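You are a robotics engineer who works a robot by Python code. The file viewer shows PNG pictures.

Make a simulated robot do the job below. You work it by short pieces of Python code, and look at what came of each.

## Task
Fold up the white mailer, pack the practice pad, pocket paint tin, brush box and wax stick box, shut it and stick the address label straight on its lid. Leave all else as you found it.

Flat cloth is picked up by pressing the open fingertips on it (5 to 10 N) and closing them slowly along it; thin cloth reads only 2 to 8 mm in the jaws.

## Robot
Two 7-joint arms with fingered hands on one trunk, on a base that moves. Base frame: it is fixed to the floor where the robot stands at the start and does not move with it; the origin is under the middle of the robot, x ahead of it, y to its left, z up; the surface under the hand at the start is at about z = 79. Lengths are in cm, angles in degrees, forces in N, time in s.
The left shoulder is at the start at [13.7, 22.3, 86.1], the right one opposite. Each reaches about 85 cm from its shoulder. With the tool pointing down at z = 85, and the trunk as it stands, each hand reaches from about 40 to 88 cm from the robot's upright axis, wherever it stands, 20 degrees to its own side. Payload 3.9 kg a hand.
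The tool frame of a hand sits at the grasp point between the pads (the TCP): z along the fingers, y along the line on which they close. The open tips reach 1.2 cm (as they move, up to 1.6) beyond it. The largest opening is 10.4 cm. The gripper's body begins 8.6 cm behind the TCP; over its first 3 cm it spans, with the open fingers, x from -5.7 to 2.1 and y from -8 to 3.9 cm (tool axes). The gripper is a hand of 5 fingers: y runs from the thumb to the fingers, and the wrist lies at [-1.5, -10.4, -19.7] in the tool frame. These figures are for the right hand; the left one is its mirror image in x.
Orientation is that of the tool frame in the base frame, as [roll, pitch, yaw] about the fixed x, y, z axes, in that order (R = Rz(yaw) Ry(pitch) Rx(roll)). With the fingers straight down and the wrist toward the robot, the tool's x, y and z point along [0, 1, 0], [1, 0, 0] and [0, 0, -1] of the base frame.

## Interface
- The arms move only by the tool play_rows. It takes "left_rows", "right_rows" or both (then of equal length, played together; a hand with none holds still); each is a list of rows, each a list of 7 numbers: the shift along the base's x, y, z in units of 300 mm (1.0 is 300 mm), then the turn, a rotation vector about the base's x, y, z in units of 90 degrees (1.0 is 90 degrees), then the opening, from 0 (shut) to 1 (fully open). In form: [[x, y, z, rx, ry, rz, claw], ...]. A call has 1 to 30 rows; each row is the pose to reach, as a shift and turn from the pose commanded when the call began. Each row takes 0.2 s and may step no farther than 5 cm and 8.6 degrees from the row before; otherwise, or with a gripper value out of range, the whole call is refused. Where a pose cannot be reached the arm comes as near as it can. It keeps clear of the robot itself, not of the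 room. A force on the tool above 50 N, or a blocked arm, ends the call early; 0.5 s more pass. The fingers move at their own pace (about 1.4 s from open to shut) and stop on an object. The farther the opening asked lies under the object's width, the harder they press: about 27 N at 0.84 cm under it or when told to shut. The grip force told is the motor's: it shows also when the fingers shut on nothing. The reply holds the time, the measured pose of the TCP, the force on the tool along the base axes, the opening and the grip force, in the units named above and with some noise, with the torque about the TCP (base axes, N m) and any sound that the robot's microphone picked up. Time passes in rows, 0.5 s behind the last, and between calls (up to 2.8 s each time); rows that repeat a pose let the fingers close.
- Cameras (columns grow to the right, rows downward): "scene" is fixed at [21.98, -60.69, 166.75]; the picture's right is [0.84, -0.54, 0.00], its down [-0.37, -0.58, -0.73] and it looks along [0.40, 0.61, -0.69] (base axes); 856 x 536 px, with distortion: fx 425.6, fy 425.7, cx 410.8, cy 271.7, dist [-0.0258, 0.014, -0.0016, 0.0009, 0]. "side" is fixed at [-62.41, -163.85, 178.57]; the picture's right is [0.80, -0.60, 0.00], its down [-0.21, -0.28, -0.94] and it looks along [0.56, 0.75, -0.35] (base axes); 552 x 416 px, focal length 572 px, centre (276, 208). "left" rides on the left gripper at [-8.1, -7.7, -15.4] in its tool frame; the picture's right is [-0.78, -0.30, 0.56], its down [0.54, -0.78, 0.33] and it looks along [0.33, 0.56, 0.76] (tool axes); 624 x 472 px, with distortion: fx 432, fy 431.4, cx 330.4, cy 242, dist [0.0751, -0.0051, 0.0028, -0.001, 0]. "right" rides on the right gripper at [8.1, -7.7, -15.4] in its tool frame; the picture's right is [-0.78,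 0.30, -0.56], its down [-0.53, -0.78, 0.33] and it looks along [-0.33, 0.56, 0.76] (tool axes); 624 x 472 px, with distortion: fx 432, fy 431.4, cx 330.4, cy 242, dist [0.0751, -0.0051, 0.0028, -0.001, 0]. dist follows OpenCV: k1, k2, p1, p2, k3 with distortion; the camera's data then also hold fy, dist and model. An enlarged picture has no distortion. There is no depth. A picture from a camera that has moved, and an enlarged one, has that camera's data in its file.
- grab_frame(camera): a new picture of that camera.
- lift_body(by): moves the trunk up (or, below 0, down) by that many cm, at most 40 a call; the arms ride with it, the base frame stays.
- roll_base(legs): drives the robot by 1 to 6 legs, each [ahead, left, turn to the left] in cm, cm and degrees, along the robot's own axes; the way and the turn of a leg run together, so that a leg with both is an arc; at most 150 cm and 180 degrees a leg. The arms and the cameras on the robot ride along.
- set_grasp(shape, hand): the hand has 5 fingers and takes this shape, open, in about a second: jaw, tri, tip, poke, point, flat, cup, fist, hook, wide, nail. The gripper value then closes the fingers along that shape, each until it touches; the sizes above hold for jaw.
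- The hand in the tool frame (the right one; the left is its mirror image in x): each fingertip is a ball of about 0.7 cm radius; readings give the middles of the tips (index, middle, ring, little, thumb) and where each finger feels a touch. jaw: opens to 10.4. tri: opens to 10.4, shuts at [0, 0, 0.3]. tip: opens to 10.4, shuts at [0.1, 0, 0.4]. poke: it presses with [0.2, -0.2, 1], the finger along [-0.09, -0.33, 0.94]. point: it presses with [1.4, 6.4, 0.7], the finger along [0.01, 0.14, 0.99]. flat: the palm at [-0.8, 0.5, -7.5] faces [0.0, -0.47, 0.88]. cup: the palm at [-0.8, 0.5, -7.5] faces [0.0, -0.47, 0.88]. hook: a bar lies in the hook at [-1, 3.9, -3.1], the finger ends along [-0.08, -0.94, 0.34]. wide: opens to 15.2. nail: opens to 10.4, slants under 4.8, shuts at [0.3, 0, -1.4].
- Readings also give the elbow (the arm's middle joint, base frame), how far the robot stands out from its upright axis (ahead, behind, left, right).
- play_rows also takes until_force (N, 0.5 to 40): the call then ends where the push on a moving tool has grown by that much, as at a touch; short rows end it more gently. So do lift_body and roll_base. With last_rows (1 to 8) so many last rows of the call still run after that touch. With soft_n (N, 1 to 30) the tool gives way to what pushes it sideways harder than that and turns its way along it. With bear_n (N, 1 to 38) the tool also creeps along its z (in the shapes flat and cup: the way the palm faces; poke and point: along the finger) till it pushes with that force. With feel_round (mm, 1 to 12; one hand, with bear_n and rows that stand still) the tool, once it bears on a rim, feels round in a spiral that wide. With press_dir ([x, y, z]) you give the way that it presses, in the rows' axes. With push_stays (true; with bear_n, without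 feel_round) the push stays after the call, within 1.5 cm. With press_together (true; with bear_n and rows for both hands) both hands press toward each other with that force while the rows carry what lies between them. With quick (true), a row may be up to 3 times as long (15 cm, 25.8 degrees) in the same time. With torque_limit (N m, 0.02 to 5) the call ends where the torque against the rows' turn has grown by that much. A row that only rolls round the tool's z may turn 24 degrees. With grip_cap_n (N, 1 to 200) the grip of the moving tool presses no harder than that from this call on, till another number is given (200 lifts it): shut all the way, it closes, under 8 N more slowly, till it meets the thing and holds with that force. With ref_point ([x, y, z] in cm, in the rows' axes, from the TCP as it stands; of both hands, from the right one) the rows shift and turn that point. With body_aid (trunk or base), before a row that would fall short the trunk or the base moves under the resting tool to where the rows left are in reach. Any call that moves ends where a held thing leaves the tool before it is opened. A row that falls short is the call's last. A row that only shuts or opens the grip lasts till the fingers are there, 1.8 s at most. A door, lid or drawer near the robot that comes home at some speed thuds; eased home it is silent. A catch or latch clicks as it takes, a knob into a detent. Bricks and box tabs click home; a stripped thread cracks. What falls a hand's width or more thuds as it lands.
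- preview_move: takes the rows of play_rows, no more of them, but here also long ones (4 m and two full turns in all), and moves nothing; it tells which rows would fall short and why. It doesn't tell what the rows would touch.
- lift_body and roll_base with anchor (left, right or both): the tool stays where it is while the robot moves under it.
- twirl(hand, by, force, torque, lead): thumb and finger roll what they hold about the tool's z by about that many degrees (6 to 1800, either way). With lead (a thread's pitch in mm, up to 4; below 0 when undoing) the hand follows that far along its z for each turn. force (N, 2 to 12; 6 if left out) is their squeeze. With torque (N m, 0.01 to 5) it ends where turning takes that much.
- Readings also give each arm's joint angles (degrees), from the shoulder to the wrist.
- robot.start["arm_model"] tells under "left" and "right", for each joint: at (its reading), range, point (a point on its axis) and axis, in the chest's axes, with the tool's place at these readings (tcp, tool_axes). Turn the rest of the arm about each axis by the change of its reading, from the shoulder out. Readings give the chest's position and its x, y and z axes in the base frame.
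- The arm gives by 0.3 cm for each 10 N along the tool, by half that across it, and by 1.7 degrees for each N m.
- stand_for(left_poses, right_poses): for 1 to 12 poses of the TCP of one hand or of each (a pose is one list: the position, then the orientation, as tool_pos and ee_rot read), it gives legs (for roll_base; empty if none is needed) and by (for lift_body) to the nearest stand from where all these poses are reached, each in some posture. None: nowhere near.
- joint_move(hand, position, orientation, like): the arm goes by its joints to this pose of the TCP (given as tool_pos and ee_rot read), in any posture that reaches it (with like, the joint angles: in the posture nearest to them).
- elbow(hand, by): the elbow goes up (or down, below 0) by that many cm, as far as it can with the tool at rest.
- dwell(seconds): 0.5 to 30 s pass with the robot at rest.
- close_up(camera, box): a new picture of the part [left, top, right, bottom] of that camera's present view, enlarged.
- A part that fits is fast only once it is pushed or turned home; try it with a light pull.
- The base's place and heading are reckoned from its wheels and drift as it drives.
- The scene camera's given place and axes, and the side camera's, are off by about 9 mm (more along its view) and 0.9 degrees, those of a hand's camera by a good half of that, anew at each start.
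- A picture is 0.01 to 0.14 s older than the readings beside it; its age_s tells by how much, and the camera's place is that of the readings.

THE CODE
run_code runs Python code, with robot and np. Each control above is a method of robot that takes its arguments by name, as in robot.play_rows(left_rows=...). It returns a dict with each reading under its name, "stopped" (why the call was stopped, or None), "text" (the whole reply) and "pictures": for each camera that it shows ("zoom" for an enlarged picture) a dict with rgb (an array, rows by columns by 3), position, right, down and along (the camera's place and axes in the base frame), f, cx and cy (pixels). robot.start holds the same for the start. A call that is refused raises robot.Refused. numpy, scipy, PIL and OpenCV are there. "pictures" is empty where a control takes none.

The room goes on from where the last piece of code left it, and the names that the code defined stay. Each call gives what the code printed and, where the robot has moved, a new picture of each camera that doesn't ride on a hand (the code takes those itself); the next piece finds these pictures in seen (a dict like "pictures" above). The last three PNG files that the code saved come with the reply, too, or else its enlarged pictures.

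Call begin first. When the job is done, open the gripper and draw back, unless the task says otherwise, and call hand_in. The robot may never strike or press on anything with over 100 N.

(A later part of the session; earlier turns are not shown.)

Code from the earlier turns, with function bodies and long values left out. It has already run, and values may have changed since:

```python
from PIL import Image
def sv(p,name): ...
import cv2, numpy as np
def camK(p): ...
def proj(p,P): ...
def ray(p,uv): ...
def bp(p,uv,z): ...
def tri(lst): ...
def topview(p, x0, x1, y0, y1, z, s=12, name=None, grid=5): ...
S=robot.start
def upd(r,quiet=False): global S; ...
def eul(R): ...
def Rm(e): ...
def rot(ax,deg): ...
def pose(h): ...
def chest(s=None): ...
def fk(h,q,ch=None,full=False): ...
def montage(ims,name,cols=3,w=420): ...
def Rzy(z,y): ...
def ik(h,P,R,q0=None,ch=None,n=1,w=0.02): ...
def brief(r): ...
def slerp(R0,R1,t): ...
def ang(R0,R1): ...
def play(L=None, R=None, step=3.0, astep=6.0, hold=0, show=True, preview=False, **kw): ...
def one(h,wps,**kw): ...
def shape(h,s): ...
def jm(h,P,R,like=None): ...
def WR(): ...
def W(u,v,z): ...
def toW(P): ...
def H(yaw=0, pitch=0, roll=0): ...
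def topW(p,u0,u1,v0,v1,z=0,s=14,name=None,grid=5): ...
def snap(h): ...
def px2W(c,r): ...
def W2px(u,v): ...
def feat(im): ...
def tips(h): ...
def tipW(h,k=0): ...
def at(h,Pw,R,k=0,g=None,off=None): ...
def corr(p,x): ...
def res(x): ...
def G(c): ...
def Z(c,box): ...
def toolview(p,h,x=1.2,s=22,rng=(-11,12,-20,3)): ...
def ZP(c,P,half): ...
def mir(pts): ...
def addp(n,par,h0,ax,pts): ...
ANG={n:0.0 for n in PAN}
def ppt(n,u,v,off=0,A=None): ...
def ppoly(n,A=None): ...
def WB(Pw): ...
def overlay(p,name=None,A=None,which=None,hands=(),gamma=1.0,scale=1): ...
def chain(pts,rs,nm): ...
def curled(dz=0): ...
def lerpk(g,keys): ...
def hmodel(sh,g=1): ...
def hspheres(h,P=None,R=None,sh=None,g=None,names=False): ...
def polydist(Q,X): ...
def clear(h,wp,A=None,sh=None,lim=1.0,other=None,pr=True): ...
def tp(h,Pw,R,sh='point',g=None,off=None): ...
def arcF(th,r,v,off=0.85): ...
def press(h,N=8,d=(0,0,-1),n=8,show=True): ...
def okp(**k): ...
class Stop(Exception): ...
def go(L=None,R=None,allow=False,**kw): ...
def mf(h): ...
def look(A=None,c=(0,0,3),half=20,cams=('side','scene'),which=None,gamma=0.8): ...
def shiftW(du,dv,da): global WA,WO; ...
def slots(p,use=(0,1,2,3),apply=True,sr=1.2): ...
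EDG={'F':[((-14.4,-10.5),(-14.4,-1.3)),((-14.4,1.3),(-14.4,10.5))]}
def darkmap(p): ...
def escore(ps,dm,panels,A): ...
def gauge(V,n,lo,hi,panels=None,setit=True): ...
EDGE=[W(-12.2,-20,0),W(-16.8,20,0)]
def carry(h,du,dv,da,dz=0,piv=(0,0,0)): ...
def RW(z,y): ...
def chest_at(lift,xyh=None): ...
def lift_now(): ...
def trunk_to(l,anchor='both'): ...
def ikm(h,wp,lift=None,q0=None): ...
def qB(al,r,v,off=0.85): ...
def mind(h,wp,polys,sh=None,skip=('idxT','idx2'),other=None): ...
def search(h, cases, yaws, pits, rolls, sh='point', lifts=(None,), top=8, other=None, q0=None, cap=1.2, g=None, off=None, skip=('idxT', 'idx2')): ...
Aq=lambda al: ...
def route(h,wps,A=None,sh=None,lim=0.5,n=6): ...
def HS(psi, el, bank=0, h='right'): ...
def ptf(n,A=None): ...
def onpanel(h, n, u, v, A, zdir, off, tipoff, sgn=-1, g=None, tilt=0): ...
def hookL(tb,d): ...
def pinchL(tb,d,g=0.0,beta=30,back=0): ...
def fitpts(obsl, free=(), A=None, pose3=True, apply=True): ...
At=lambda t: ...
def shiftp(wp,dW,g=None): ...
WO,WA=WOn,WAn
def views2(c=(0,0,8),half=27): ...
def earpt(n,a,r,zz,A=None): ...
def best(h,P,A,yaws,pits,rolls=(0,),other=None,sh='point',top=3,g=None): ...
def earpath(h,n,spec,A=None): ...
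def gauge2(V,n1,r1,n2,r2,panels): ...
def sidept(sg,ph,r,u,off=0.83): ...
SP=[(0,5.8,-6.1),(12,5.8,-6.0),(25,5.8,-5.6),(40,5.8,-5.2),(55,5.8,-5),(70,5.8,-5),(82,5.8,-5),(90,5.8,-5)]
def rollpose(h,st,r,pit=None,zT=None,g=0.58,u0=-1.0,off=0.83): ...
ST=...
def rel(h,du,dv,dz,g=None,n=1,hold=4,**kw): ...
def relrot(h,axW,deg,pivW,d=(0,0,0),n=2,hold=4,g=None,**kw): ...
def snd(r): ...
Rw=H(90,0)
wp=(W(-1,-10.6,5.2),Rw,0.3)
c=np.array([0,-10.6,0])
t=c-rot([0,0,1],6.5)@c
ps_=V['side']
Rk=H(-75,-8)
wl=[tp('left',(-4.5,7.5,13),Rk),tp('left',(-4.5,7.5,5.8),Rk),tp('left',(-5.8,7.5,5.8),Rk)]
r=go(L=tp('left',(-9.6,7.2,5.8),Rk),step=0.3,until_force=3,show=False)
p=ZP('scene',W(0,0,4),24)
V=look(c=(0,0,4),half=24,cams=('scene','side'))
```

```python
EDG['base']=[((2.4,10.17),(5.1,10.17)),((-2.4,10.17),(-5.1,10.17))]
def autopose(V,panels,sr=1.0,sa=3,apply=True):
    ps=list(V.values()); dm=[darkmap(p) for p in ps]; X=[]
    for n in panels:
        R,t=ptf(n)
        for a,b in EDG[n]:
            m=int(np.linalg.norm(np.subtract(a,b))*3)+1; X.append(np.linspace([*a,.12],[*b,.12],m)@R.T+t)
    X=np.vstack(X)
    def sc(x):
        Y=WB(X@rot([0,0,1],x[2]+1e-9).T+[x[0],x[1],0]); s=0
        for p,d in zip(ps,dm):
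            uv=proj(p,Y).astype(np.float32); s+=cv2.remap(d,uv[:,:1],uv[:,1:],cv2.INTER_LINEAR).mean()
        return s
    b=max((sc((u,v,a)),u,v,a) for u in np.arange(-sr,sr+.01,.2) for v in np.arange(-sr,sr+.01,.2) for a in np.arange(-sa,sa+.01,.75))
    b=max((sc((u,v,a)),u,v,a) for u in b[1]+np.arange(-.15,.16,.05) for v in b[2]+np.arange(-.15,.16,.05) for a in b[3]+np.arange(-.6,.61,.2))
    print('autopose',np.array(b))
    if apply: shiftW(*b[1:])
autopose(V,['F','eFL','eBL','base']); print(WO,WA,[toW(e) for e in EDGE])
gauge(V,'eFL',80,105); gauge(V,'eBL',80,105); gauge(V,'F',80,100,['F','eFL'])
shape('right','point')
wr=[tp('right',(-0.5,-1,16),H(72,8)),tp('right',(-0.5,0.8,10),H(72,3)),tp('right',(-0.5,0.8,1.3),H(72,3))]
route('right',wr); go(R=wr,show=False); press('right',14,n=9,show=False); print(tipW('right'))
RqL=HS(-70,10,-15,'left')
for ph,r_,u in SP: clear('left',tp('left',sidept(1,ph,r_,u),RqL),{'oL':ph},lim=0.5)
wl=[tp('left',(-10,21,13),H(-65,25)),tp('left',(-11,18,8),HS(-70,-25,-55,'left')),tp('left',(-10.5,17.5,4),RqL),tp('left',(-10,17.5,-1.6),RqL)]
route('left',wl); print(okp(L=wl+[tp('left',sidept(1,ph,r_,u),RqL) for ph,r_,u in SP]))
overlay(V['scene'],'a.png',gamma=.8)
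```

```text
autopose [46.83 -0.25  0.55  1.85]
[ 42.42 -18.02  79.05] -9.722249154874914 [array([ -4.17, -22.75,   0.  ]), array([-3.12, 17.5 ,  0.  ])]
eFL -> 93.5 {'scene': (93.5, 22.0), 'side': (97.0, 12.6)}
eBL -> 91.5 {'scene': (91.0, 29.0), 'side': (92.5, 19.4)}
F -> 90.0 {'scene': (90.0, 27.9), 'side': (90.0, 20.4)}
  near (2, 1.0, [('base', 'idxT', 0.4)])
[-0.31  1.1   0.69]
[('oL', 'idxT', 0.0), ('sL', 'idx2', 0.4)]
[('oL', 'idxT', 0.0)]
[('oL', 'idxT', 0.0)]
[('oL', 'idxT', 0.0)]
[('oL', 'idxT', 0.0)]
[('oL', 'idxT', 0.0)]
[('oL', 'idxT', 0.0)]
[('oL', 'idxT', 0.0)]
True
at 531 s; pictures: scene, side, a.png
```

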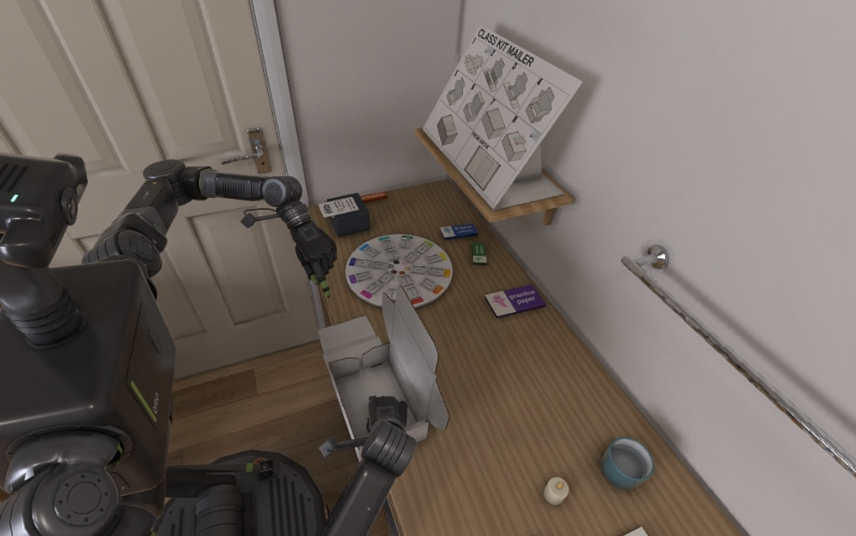

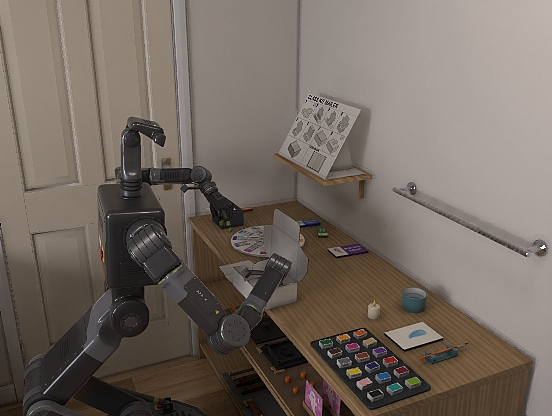

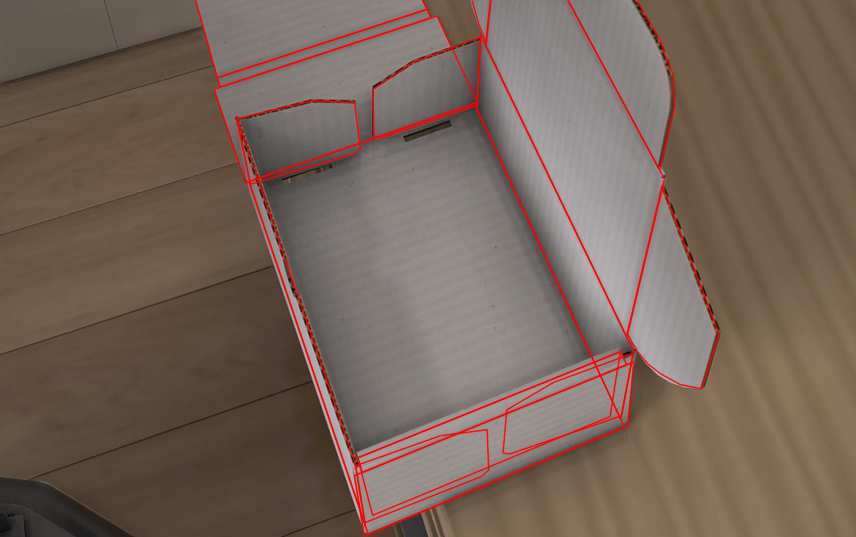

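```python
go(L=wl,show=False)
r=go(L=tp('left',(-5.6,16.8,-1.6),RqL),step=1,until_force=3,show=False); assert not r['stopped']
SPL=[(0,5.8,-5.6),(12,5.8,-5.6),(25,5.8,-5.4),(40,5.8,-5.2),(55,5.8,-5),(70,5.8,-5),(82,5.8,-5),(89,5.8,-5)]
r=go(L=[tp('left',sidept(1,ph,r_,u),RqL) for ph,r_,u in SPL],step=0.6,hold=2,until_force=5,show=False); print(r['stopped'],mf('left'))
if not r['stopped']:
    r=go(L=tp('left',(-5,11.0,5.9),RqL),step=0.15,until_force=2.0,show=False); print(tipW('left'))
    V=views2((0,6,6),22); gauge(V,'oL',80,100,['iL']); overlay(V['scene'],'c.png',gamma=.8)
    go(L=[tp('left',sidept(1,ph,r_,u),RqL) for ph,r_,u in [(80,5.8,-5),(65,5.8,-5),(50,5.8,-5),(35,5.8,-5.5)]]+[tp('left',(-10,17,2.6),RqL)],step=0.7,hold=2,show=False)
V=views2((0,6,6),22); gauge(V,'oL',30,80,['iL','oL']); gauge(V,'eFL',80,105); gauge(V,'eBL',80,105)
overlay(V['scene'],'a.png',gamma=.8); overlay(G('right'),'b.png',scale=1.4)
```

```text
None [ 1.03  1.71 -1.08]
t=546.3 stopped=stopped in row 7 (left hand): the force on the tool changed by as much as was asked; the commanded pose now lies on the row's line, as far along as the tool got
 L pos[33.78, -7.56, 82.06] rot[55.5, 72.2, -22.1] F[0.2, 2.4, -0.2] w=0.02 gf=0.1 q[-28, -2, -4, 108, 140, -38, -59]
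 R pos[40.41, -23.21, 79.2] rot[174.7, 0.1, 152.4] F[1.4, -1.8, 14.2] w=0.0 gf=0.0 q[38, 30, -39, 102, 69, -74, -35]
 left_touch: [[-1.4, 6.08, 0.43], -, -, -, -] | right_touch: [[1.53, 6.34, 0.5], -, -, -, -] | left joints allow a turn about the tool's z of: [150.0, -230.0] | stopped in row 7 (left hand): the force on the tool changed by as much as was asked; the commanded pose now lies on the row's line, as far along as the tool got
[-5.   11.35  5.95]
oL -> 90.5 {'scene': (90.5, 12.9), 'side': (90.5, 16.1)}
oL -> 60.5 {'scene': (57.5, 4.9), 'side': (61.5, 12.7)}
eFL -> 93.5 {'scene': (93.0, 16.6), 'side': (97.0, 14.4)}
eBL -> 91.0 {'scene': (90.5, 20.1), 'side': (92.5, 20.6)}
at 551 s; pictures: scene, side, c.png, a.png, b.png
```

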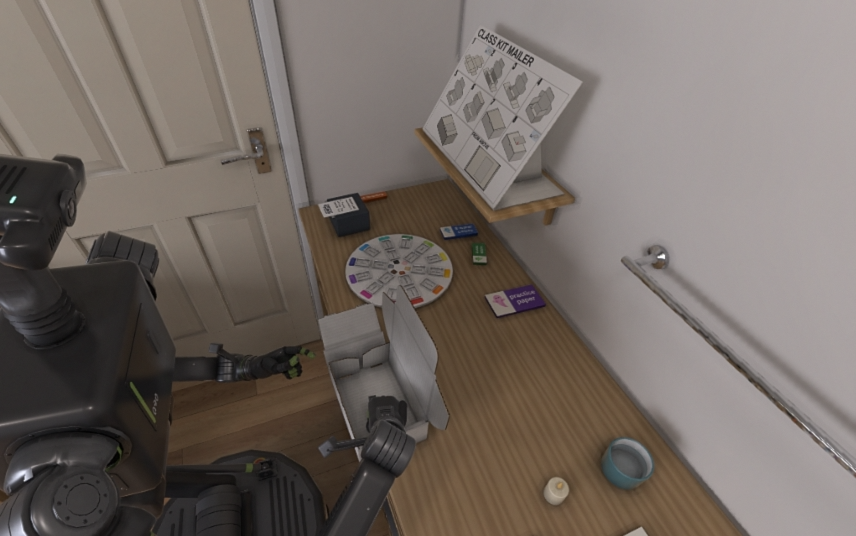

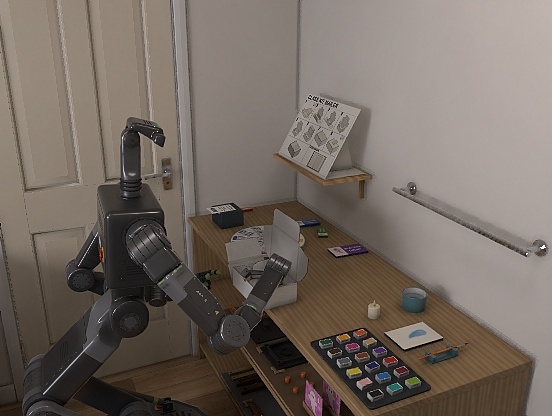

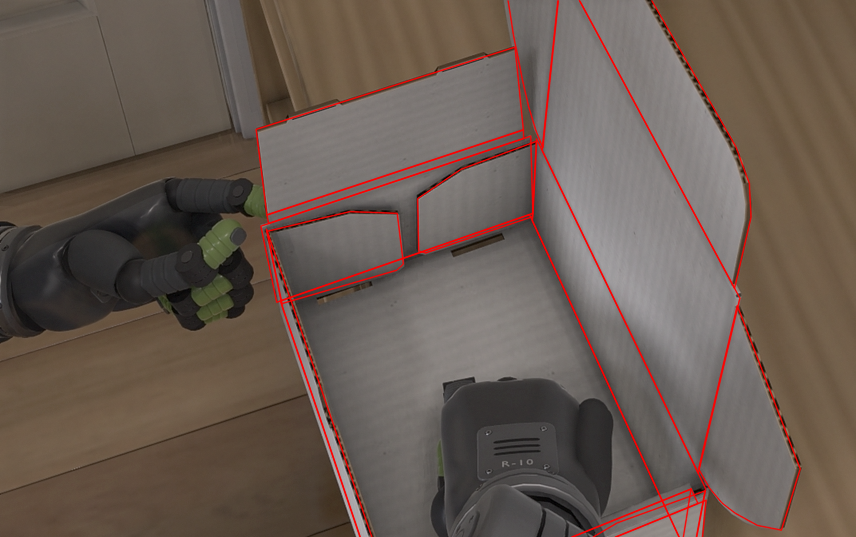

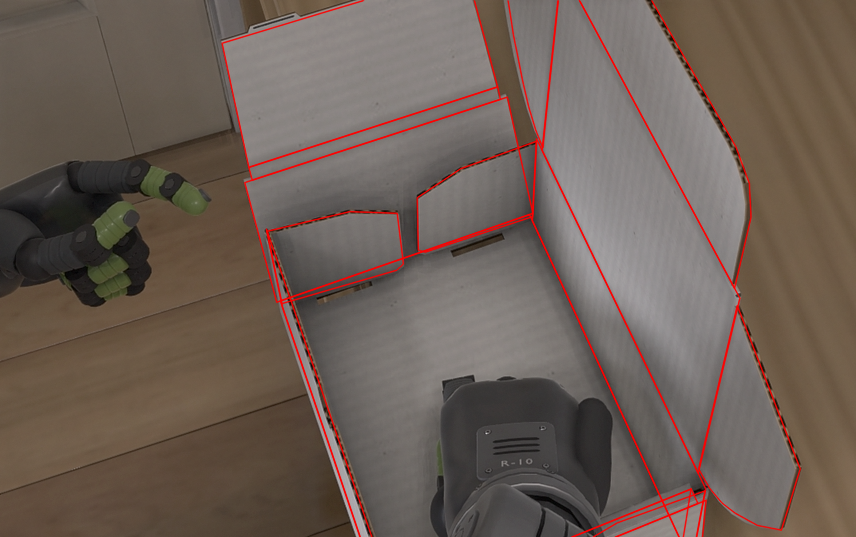

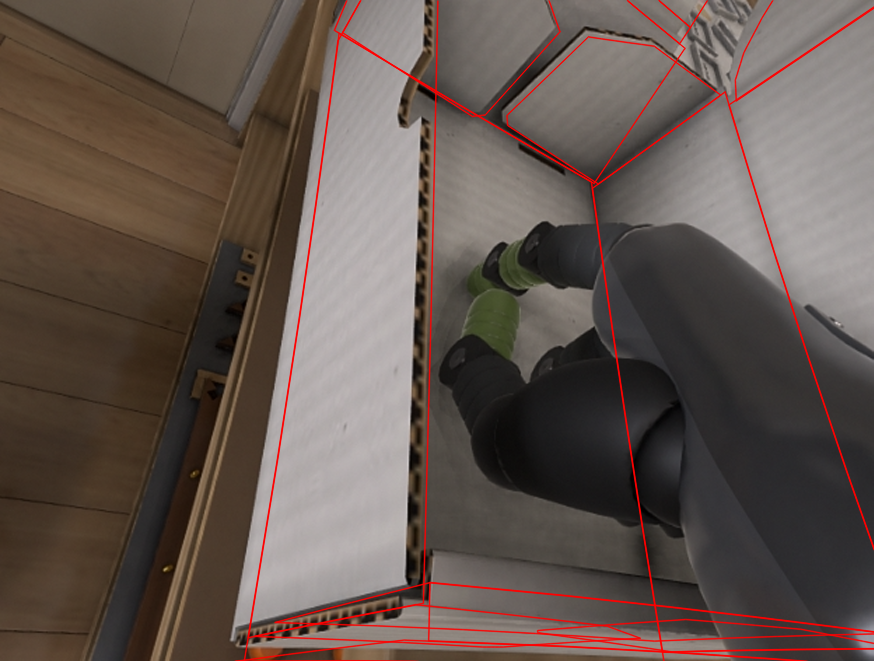

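```python
LP=[rollpose('left',*s) for s in ST]
go(L=tp('left',(-12,23,12),HS(-75,-10,-40,'left')),show=False)
shape('left','jaw')
pre=[shiftp(LP[0][0],(-6,4,7)),shiftp(LP[0][0],(0,2,2)),LP[0][0]]
bad=route('left',pre); print(okp(L=pre+[x[0] for x in LP])); assert not bad
for x in LP[3:]: clear('left',x[0],x[1],lim=-0.05)
go(L=pre,show=False,grip_cap_n=12)
r=go(L=[x[0] for x in LP[1:6]],step=0.6,astep=3,hold=3,until_force=5,show=False); print(r['stopped'],mf('left'),S.get('left_touch'))
if not r['stopped']:
    r=go(L=LP[6][0],step=0.4,astep=3,hold=3,until_force=4,show=False); print(r['stopped'],mf('left'),S.get('left_touch'))
V=look(LP[6][1],c=(0,6,6),half=18,cams=('scene','left','right'),which=['oL','sL','iL'])
```

```text
True
[]
[]
[]
[]
[]
[]
[('iL', 'midT', -0.1)]
[('iL', 'idxT', -0.1)]
[('iL', 'midT', -0.1)]
None [0.33 0.58 1.77] [None, [0.95, 3.72, 1.27], None, None, None]
None [-0.63  0.41  1.7 ] [None, [1.2, 3.47, 1.21], None, None, None]
at 567 s; pictures: scene, side, a.png, b.png, c.png
```

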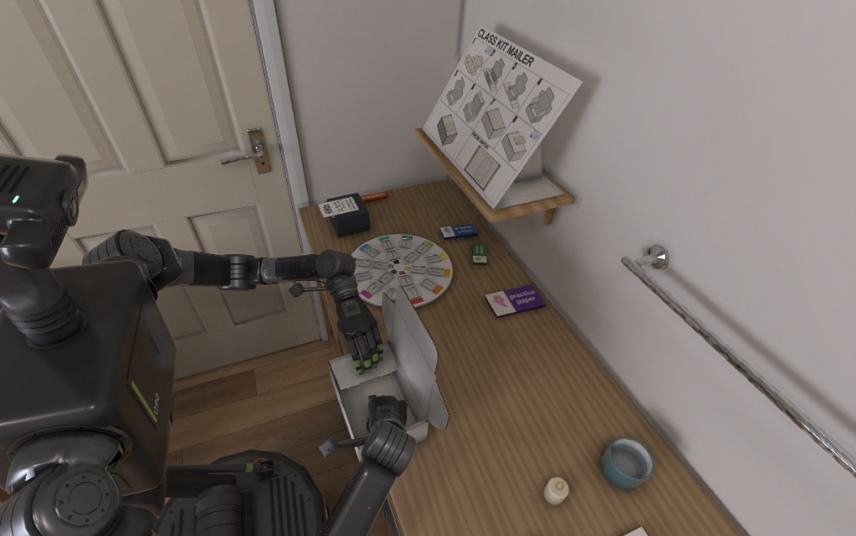

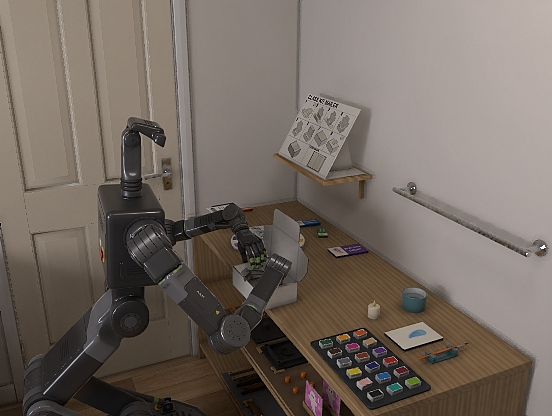

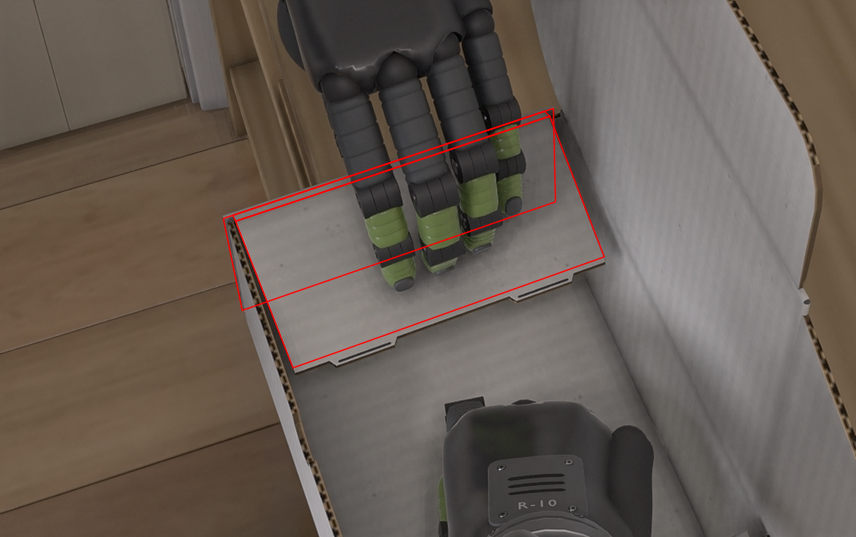

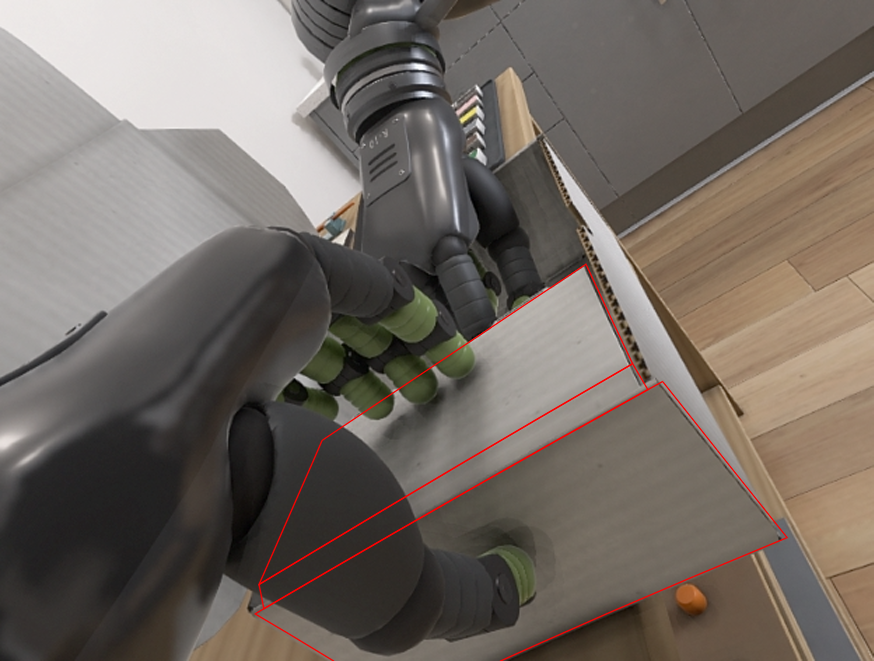

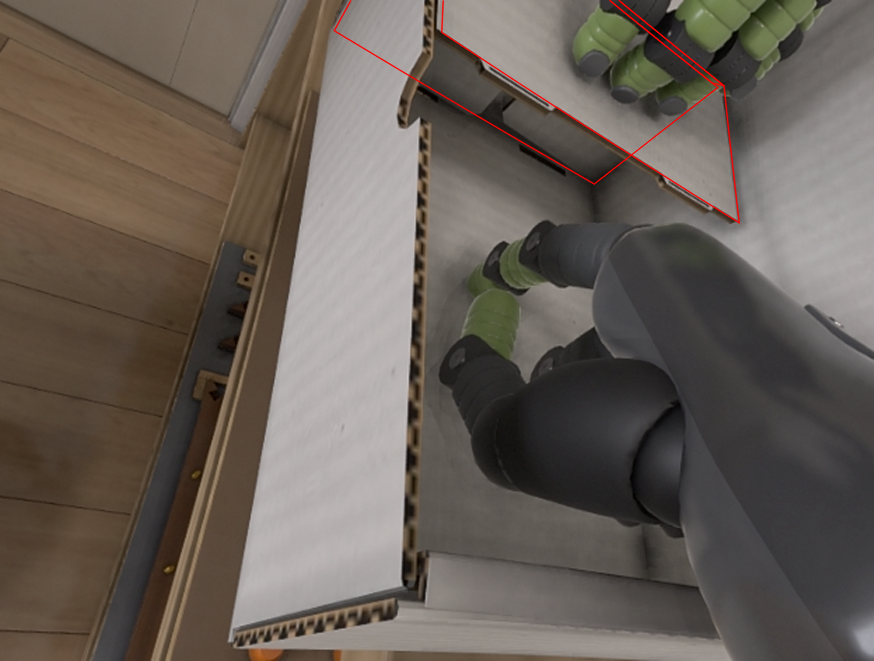

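```python
for k in (7,8,9):
    r=go(L=LP[k][0],step=0.4,astep=3,hold=3,until_force=7,show=False); print(ST[k][0],r['stopped'],mf('left'),S['left_width'],S['left_gripper_force'])
    assert not r['stopped']
r=rel('left',0,0.3,-0.15,g=0.0,n=2,hold=5,grip_cap_n=20); print(mf('left'),S['left_width'],S['left_gripper_force'],snd(r))
for k in range(8):
    f=mf('left'); dz=np.clip(f[2]*0.03,-0.1,0.15); dv=np.clip(f[1]*0.03,-0.12,0.12)
    r=relrot('left',(1,0,0),-2.7,tipW('left',4),d=(0,dv,dz)); print(toW(pose('left')[0]),mf('left'),S['left_width'],S['left_gripper_force'],snd(r))
    if S['left_width']<0.72: break
sv(Z('right',[240,0,470,175]),'a.png'); sv(G('left'),'b.png')
```

```text
(91, 68, 47) None [0.49 1.15 2.49] 4.49 0.5
(91, 80, 53) None [-0.19  0.67  3.45] 4.0 0.9
(91, 88, 62) None [0.28 2.89 3.71] 2.96 2.5
[0.46 4.16 2.97] 2.2 20.0 []
[-1.02 10.02  3.76] [0.43 3.53 0.61] 2.25 19.8 []
[-0.91 10.21  3.78] [1.28 2.31 0.  ] 2.25 20.2 []
[-1.   10.19  3.98] [ 0.77  2.28 -0.11] 2.02 20.3 []
[-1.03 10.21  4.01] [-0.46  1.56 -0.19] 1.92 20.1 []
[-1.06 10.23  4.1 ] [-0.62  1.63  0.31] 1.9 20.2 []
[-1.03 10.26  4.1 ] [-0.35  0.59 -0.05] 1.69 20.0 []
[-0.98 10.31  4.1 ] [ 0.13  0.59 -1.75] 1.53 20.4 []
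[-1.02 10.34  4.13] [-0.35  1.28 -1.9 ] 1.45 20.1 []
at 588 s; pictures: scene, side, a.png, b.png
```

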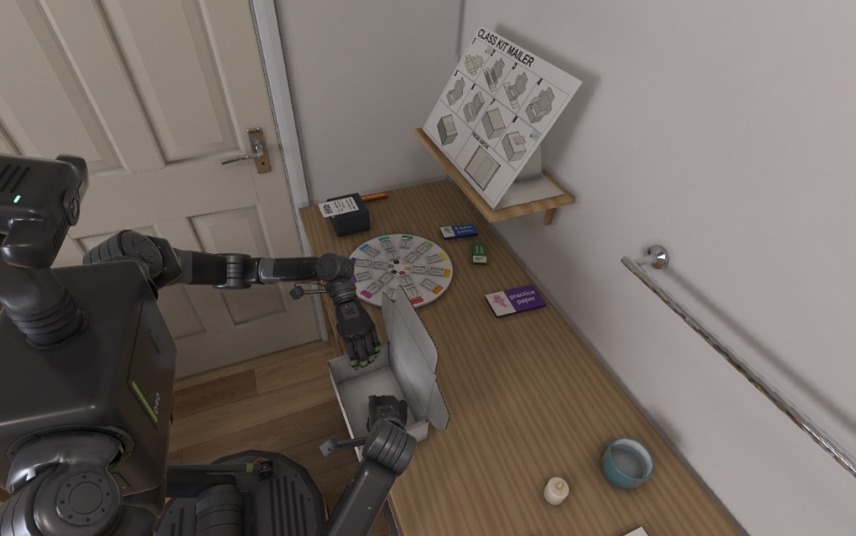

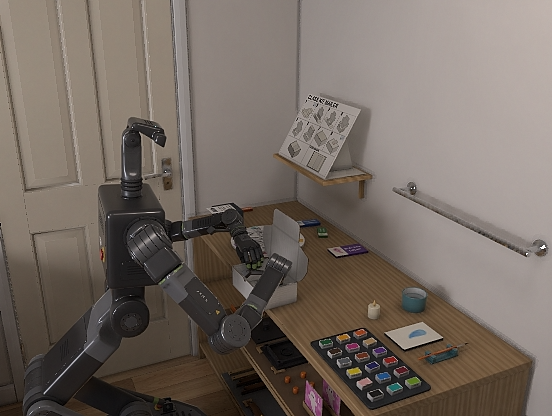

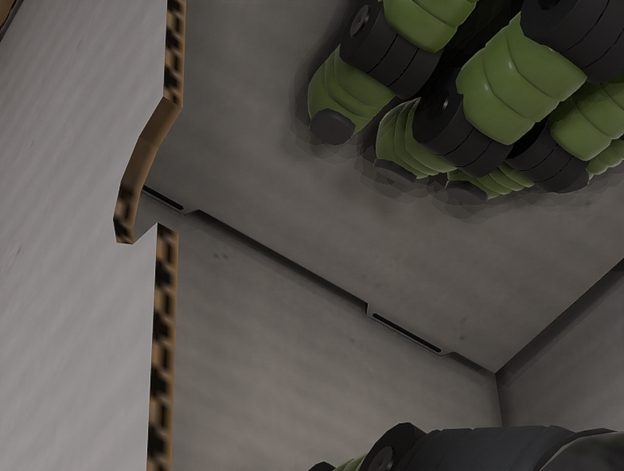

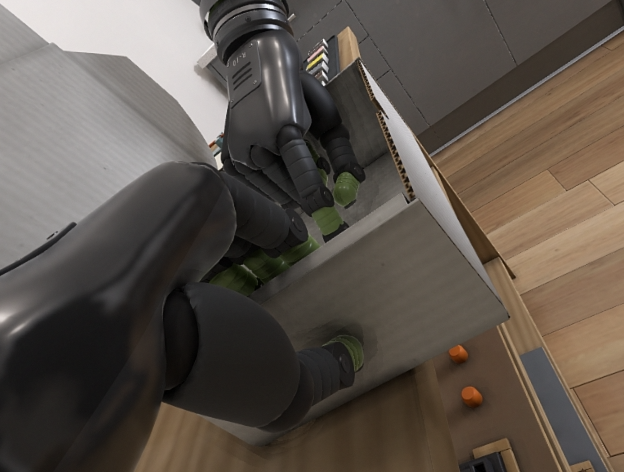

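```python
print(S['left_touch'],S['left_fingertips'],[tipW('left',k) for k in range(5)],np.array(S['left_torque'])@WR())
pz=ZP('scene',W(0,10,5),9); overlay(pz,'a.png',{'oL':91,'sL':80,'iL':88},which=['oL','sL','iL','base'],gamma=.7)
pz2=Z('left',[360,150,470,235]); sv(pz2,'b.png')
pz3=ZP('side',W(-4,10,5),8); overlay(pz3,'c.png',{'oL':91,'sL':80,'iL':88},which=['oL','sL','iL'],gamma=.7,scale=1.6)
```

```text
[[-0.66, 0.79, 0.16], [1.13, 0.9, 0.12], [2.64, 0.94, -0.33], [4.23, 1.12, -1.46], [-0.15, -0.94, 0.35]] [[-0.6, 1.19, 0.25], [1.1, 1.33, 0.34], [2.66, 1.42, -0.11], [4.18, 1.63, -1.2], [-0.05, -1.23, 0.2]] [array([-1.62,  9.15,  4.39]), array([0.08, 8.99, 4.35]), array([1.64, 9.09, 4.79]), array([3.17, 9.34, 5.87]), array([-1.07, 11.38,  3.45])] [ 0.2   0.03 -0.21]
at 588 s; pictures: a.png, b.png, c.png
```

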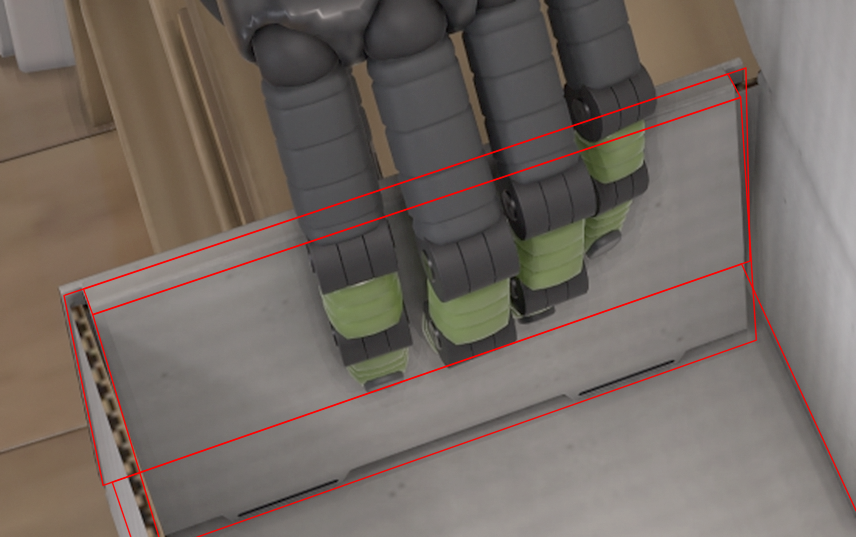

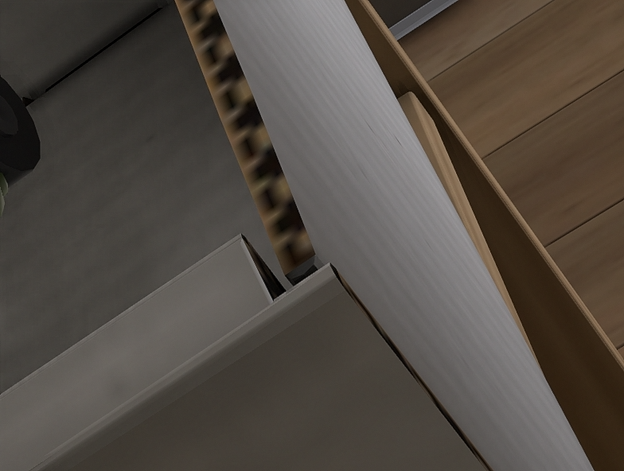

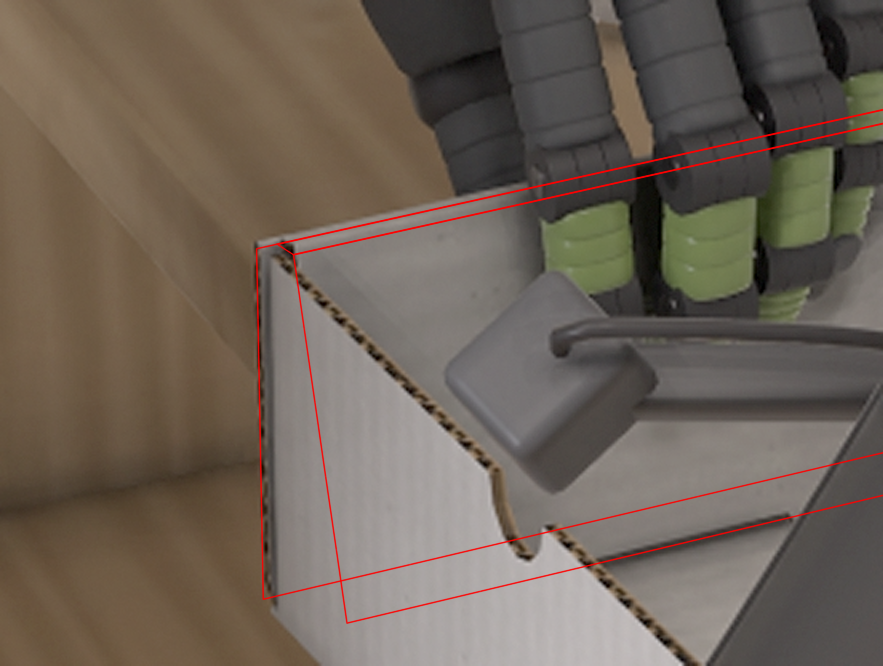

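```python
r=rel('left',0,0,0,g=0.22,n=1,hold=2); print(S['left_width'],S.get('left_touch'))
go(L=(W(-1,10.3,3.1),H(-90,-3),0.22),step=0.4,astep=3,hold=1,show=False); print(mf('left'),S.get('left_touch'))
r=rel('left',0,0.1,0,g=0.0,n=1,hold=5,grip_cap_n=24); print(mf('left'),S['left_width'],S['left_gripper_force'],snd(r))
for k in range(7):
    if S['left_width']<0.72: break
    f=mf('left'); dz=np.clip(f[2]*0.03,-0.1,0.15); dv=np.clip(f[1]*0.03,-0.12,0.12)
    r=relrot('left',(1,0,0),-2.7,tipW('left',4),d=(0,dv,dz)); print(toW(pose('left')[0]),mf('left'),S['left_width'],S['left_gripper_force'],snd(r))
sv(Z('right',[240,0,470,175]),'a.png'); sv(ZP('scene',W(0,10,4),9),'b.png')
```

```text
2.08 None
[ 0.18  0.13 -0.2 ] None
[ 0.4   0.4  -0.11] 0.68 24.1 []
at 594 s; pictures: scene, side, a.png, b.png
```

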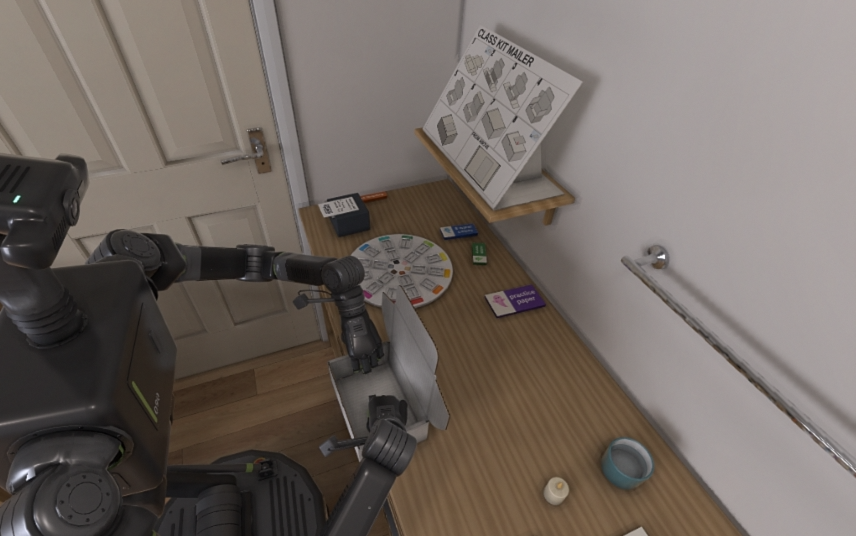

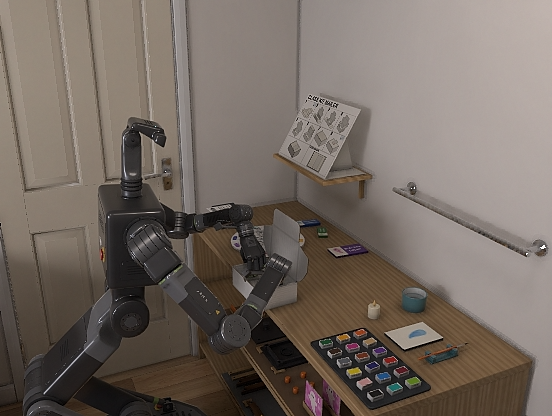

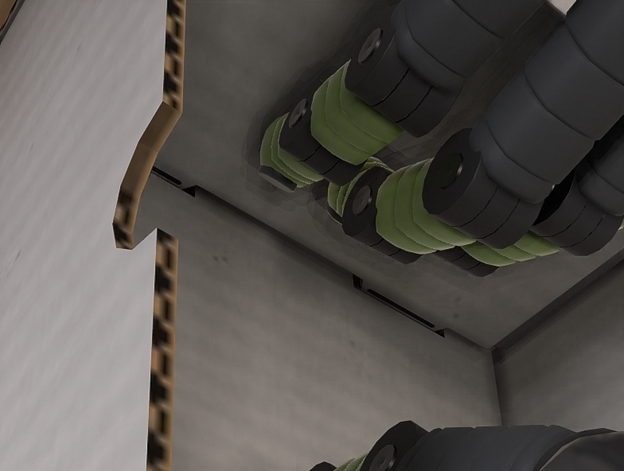

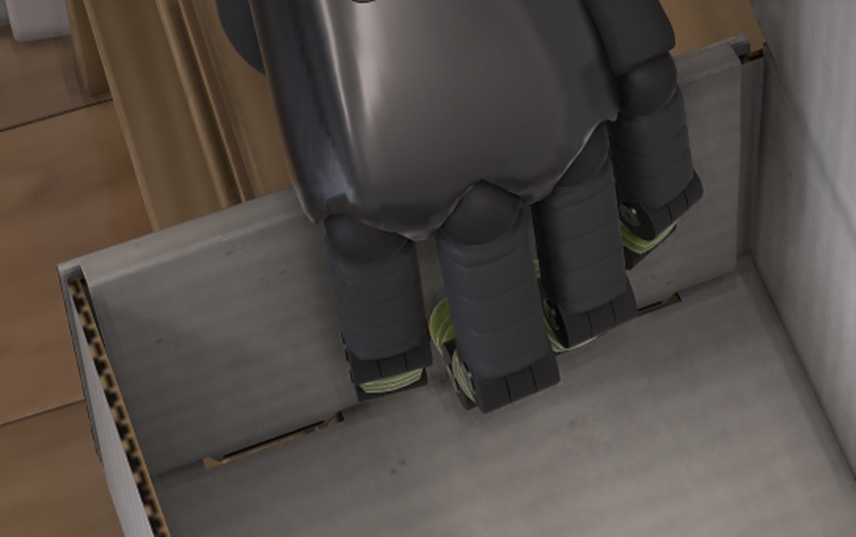

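```python
for k in range(5):
    r=relrot('left',(1,0,0),3,tipW('left',4),d=(0,0.0,-0.07)); print(toW(pose('left')[0]),mf('left'),S['left_width'],S['left_gripper_force'],snd(r))
    if mf('left')[2]>8: break
sv(Z('right',[240,0,470,175]),'c.png')
r=rel('left',0,0,0,g=0.3,n=1,hold=4); print(snd(r),S['left_width'],S.get('left_touch'))
r=rel('left',0,0,9,n=6,hold=1); print(snd(r))
sv(Z('right',[240,0,470,175]),'a.png'); sv(ZP('scene',W(0,10,4),9),'b.png')
```

```text
[-0.85 10.52  3.08] [ 0.52  2.93 -0.04] 0.68 24.2 []
[-0.89 10.36  3.02] [-0.68  3.19  2.21] 0.74 24.0 []
[-0.9  10.34  2.99] [-1.55  3.69  4.94] 0.75 24.0 []
[-0.87 10.26  2.98] [0.05 3.93 6.31] 0.73 24.6 []
[-0.87 10.2   2.93] [0.47 4.5  8.38] 0.79 23.9 []
['heard: click, click, click, click'] 3.29 None
[]
at 607 s; pictures: scene, side, c.png, a.png, b.png
```

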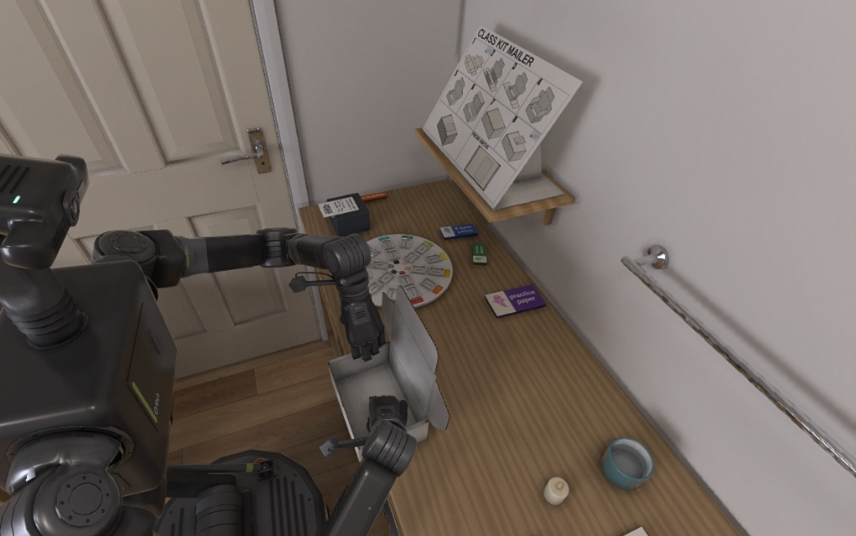

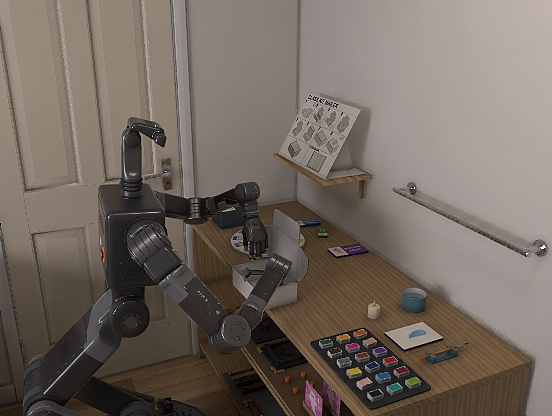

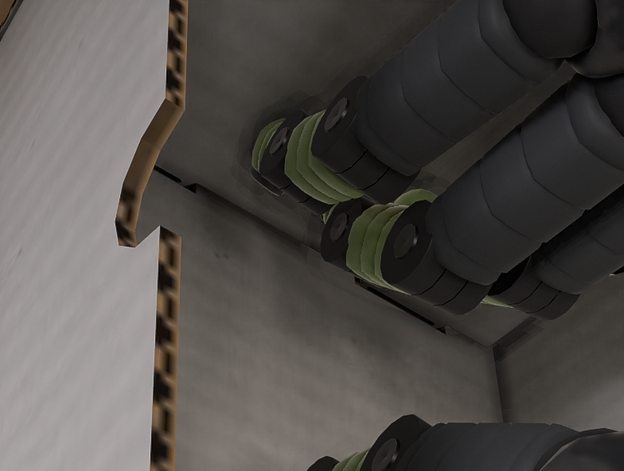

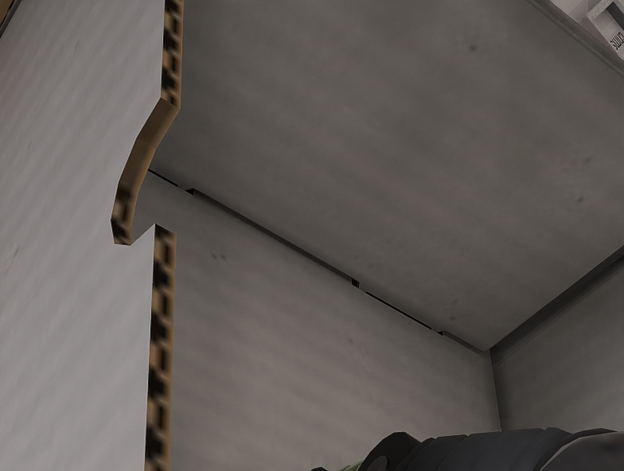

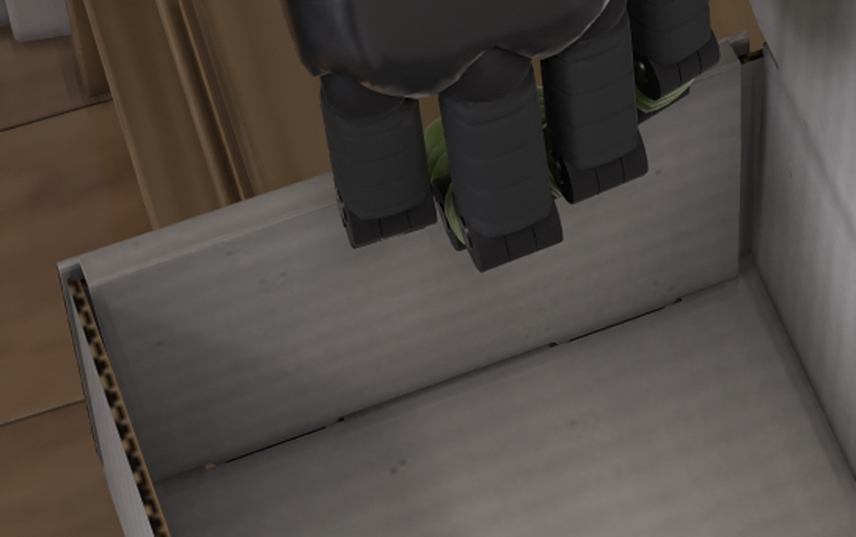

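```python
ANG.update(oL=90,sL=90,iL=90,eFL=90,eBL=90,eFR=90,eBR=90)
wr=[tp('right',(-0.5,0.8,4),H(72,3)),tp('right',(-0.5,-1,14),H(72,5)),tp('right',(-6,-14,15),H(65,12))]
go(L=tp('left',(-6,16,17),H(-65,12)),show=False)
go(R=wr,step=2,show=False)
shape('left','point')
V=views2((0,0,6),25); EDG['base']=[]; autopose(V,['F','wR','tuck'],sr=0.4,sa=1.5,apply=False)
overlay(V['scene'],'a.png',gamma=.8)
RLp,RRp=H(-55,18),H(55,18)
wl=[tp('left',(-10.5,9,12),RLp),tp('left',(-10,8.5,2.6),RLp)]; wr=[tp('right',(-10.5,-9,12),RRp),tp('right',(-10,-8.5,2.6),RRp)]
route('left',wl,lim=.8); route('right',wr,lim=.8); clear('left',tp('left',(-7.95,8.5,2.6),RLp),other=tp('right',(-7.95,-8.5,2.6),RRp),lim=1.2)
print(okp(L=wl,R=wr))
```

```text
autopose [30.1  -0.15 -0.55  0.55]
[('F', 'idxT', 0.1), ('eFL', 'idx1', 0.9), ('oL', 'idx1', 1.0), ('iL', 'idx2', 1.1)]
PREVIEW: left hand would fall short: row 2, 3, 4, 5, 6, 7 (row 2: joint 4 at its end (1 is at the shoulder); short by 0.5 cm and 1.0 degrees; another posture of the arm reaches the last pose; with body_aid the robot looks for a place from which the rows are in reach)
left 
False
at 614 s; pictures: scene, side, a.png
```

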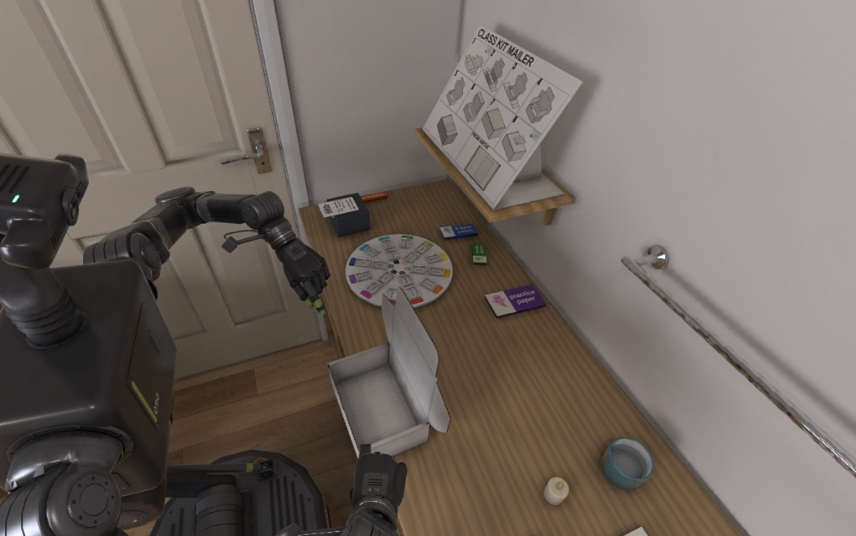

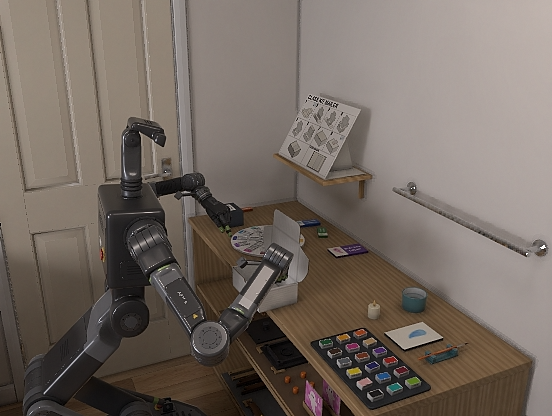

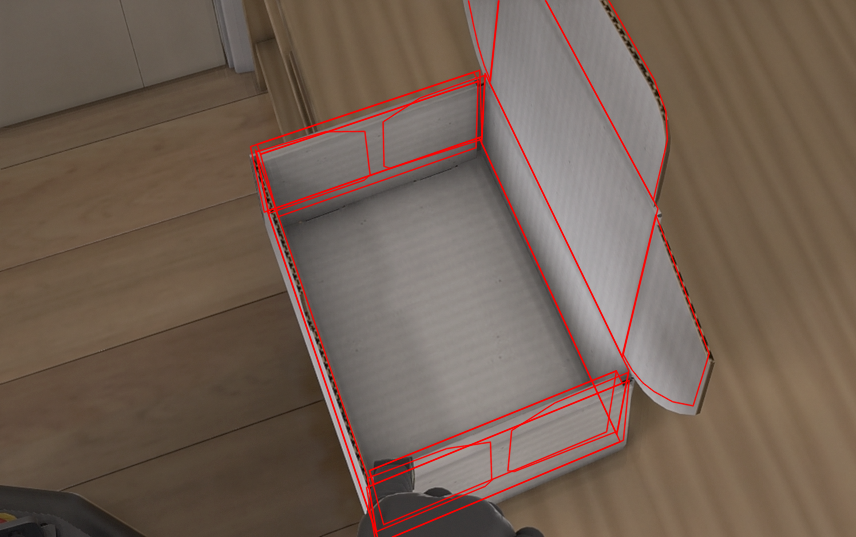

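```python
p=G('scene'); Image.fromarray(cv2.resize(p['rgb'],None,fx=1.5,fy=1.5,interpolation=cv2.INTER_CUBIC)).save('a.png')
p=G('side'); Image.fromarray(cv2.resize(p['rgb'],None,fx=2,fy=2,interpolation=cv2.INTER_CUBIC)).save('b.png')
p=ZP('scene',[85,20,82],45); sv(p,'c.png')
```

```text
at 614 s; pictures: a.png, b.png, c.png
```

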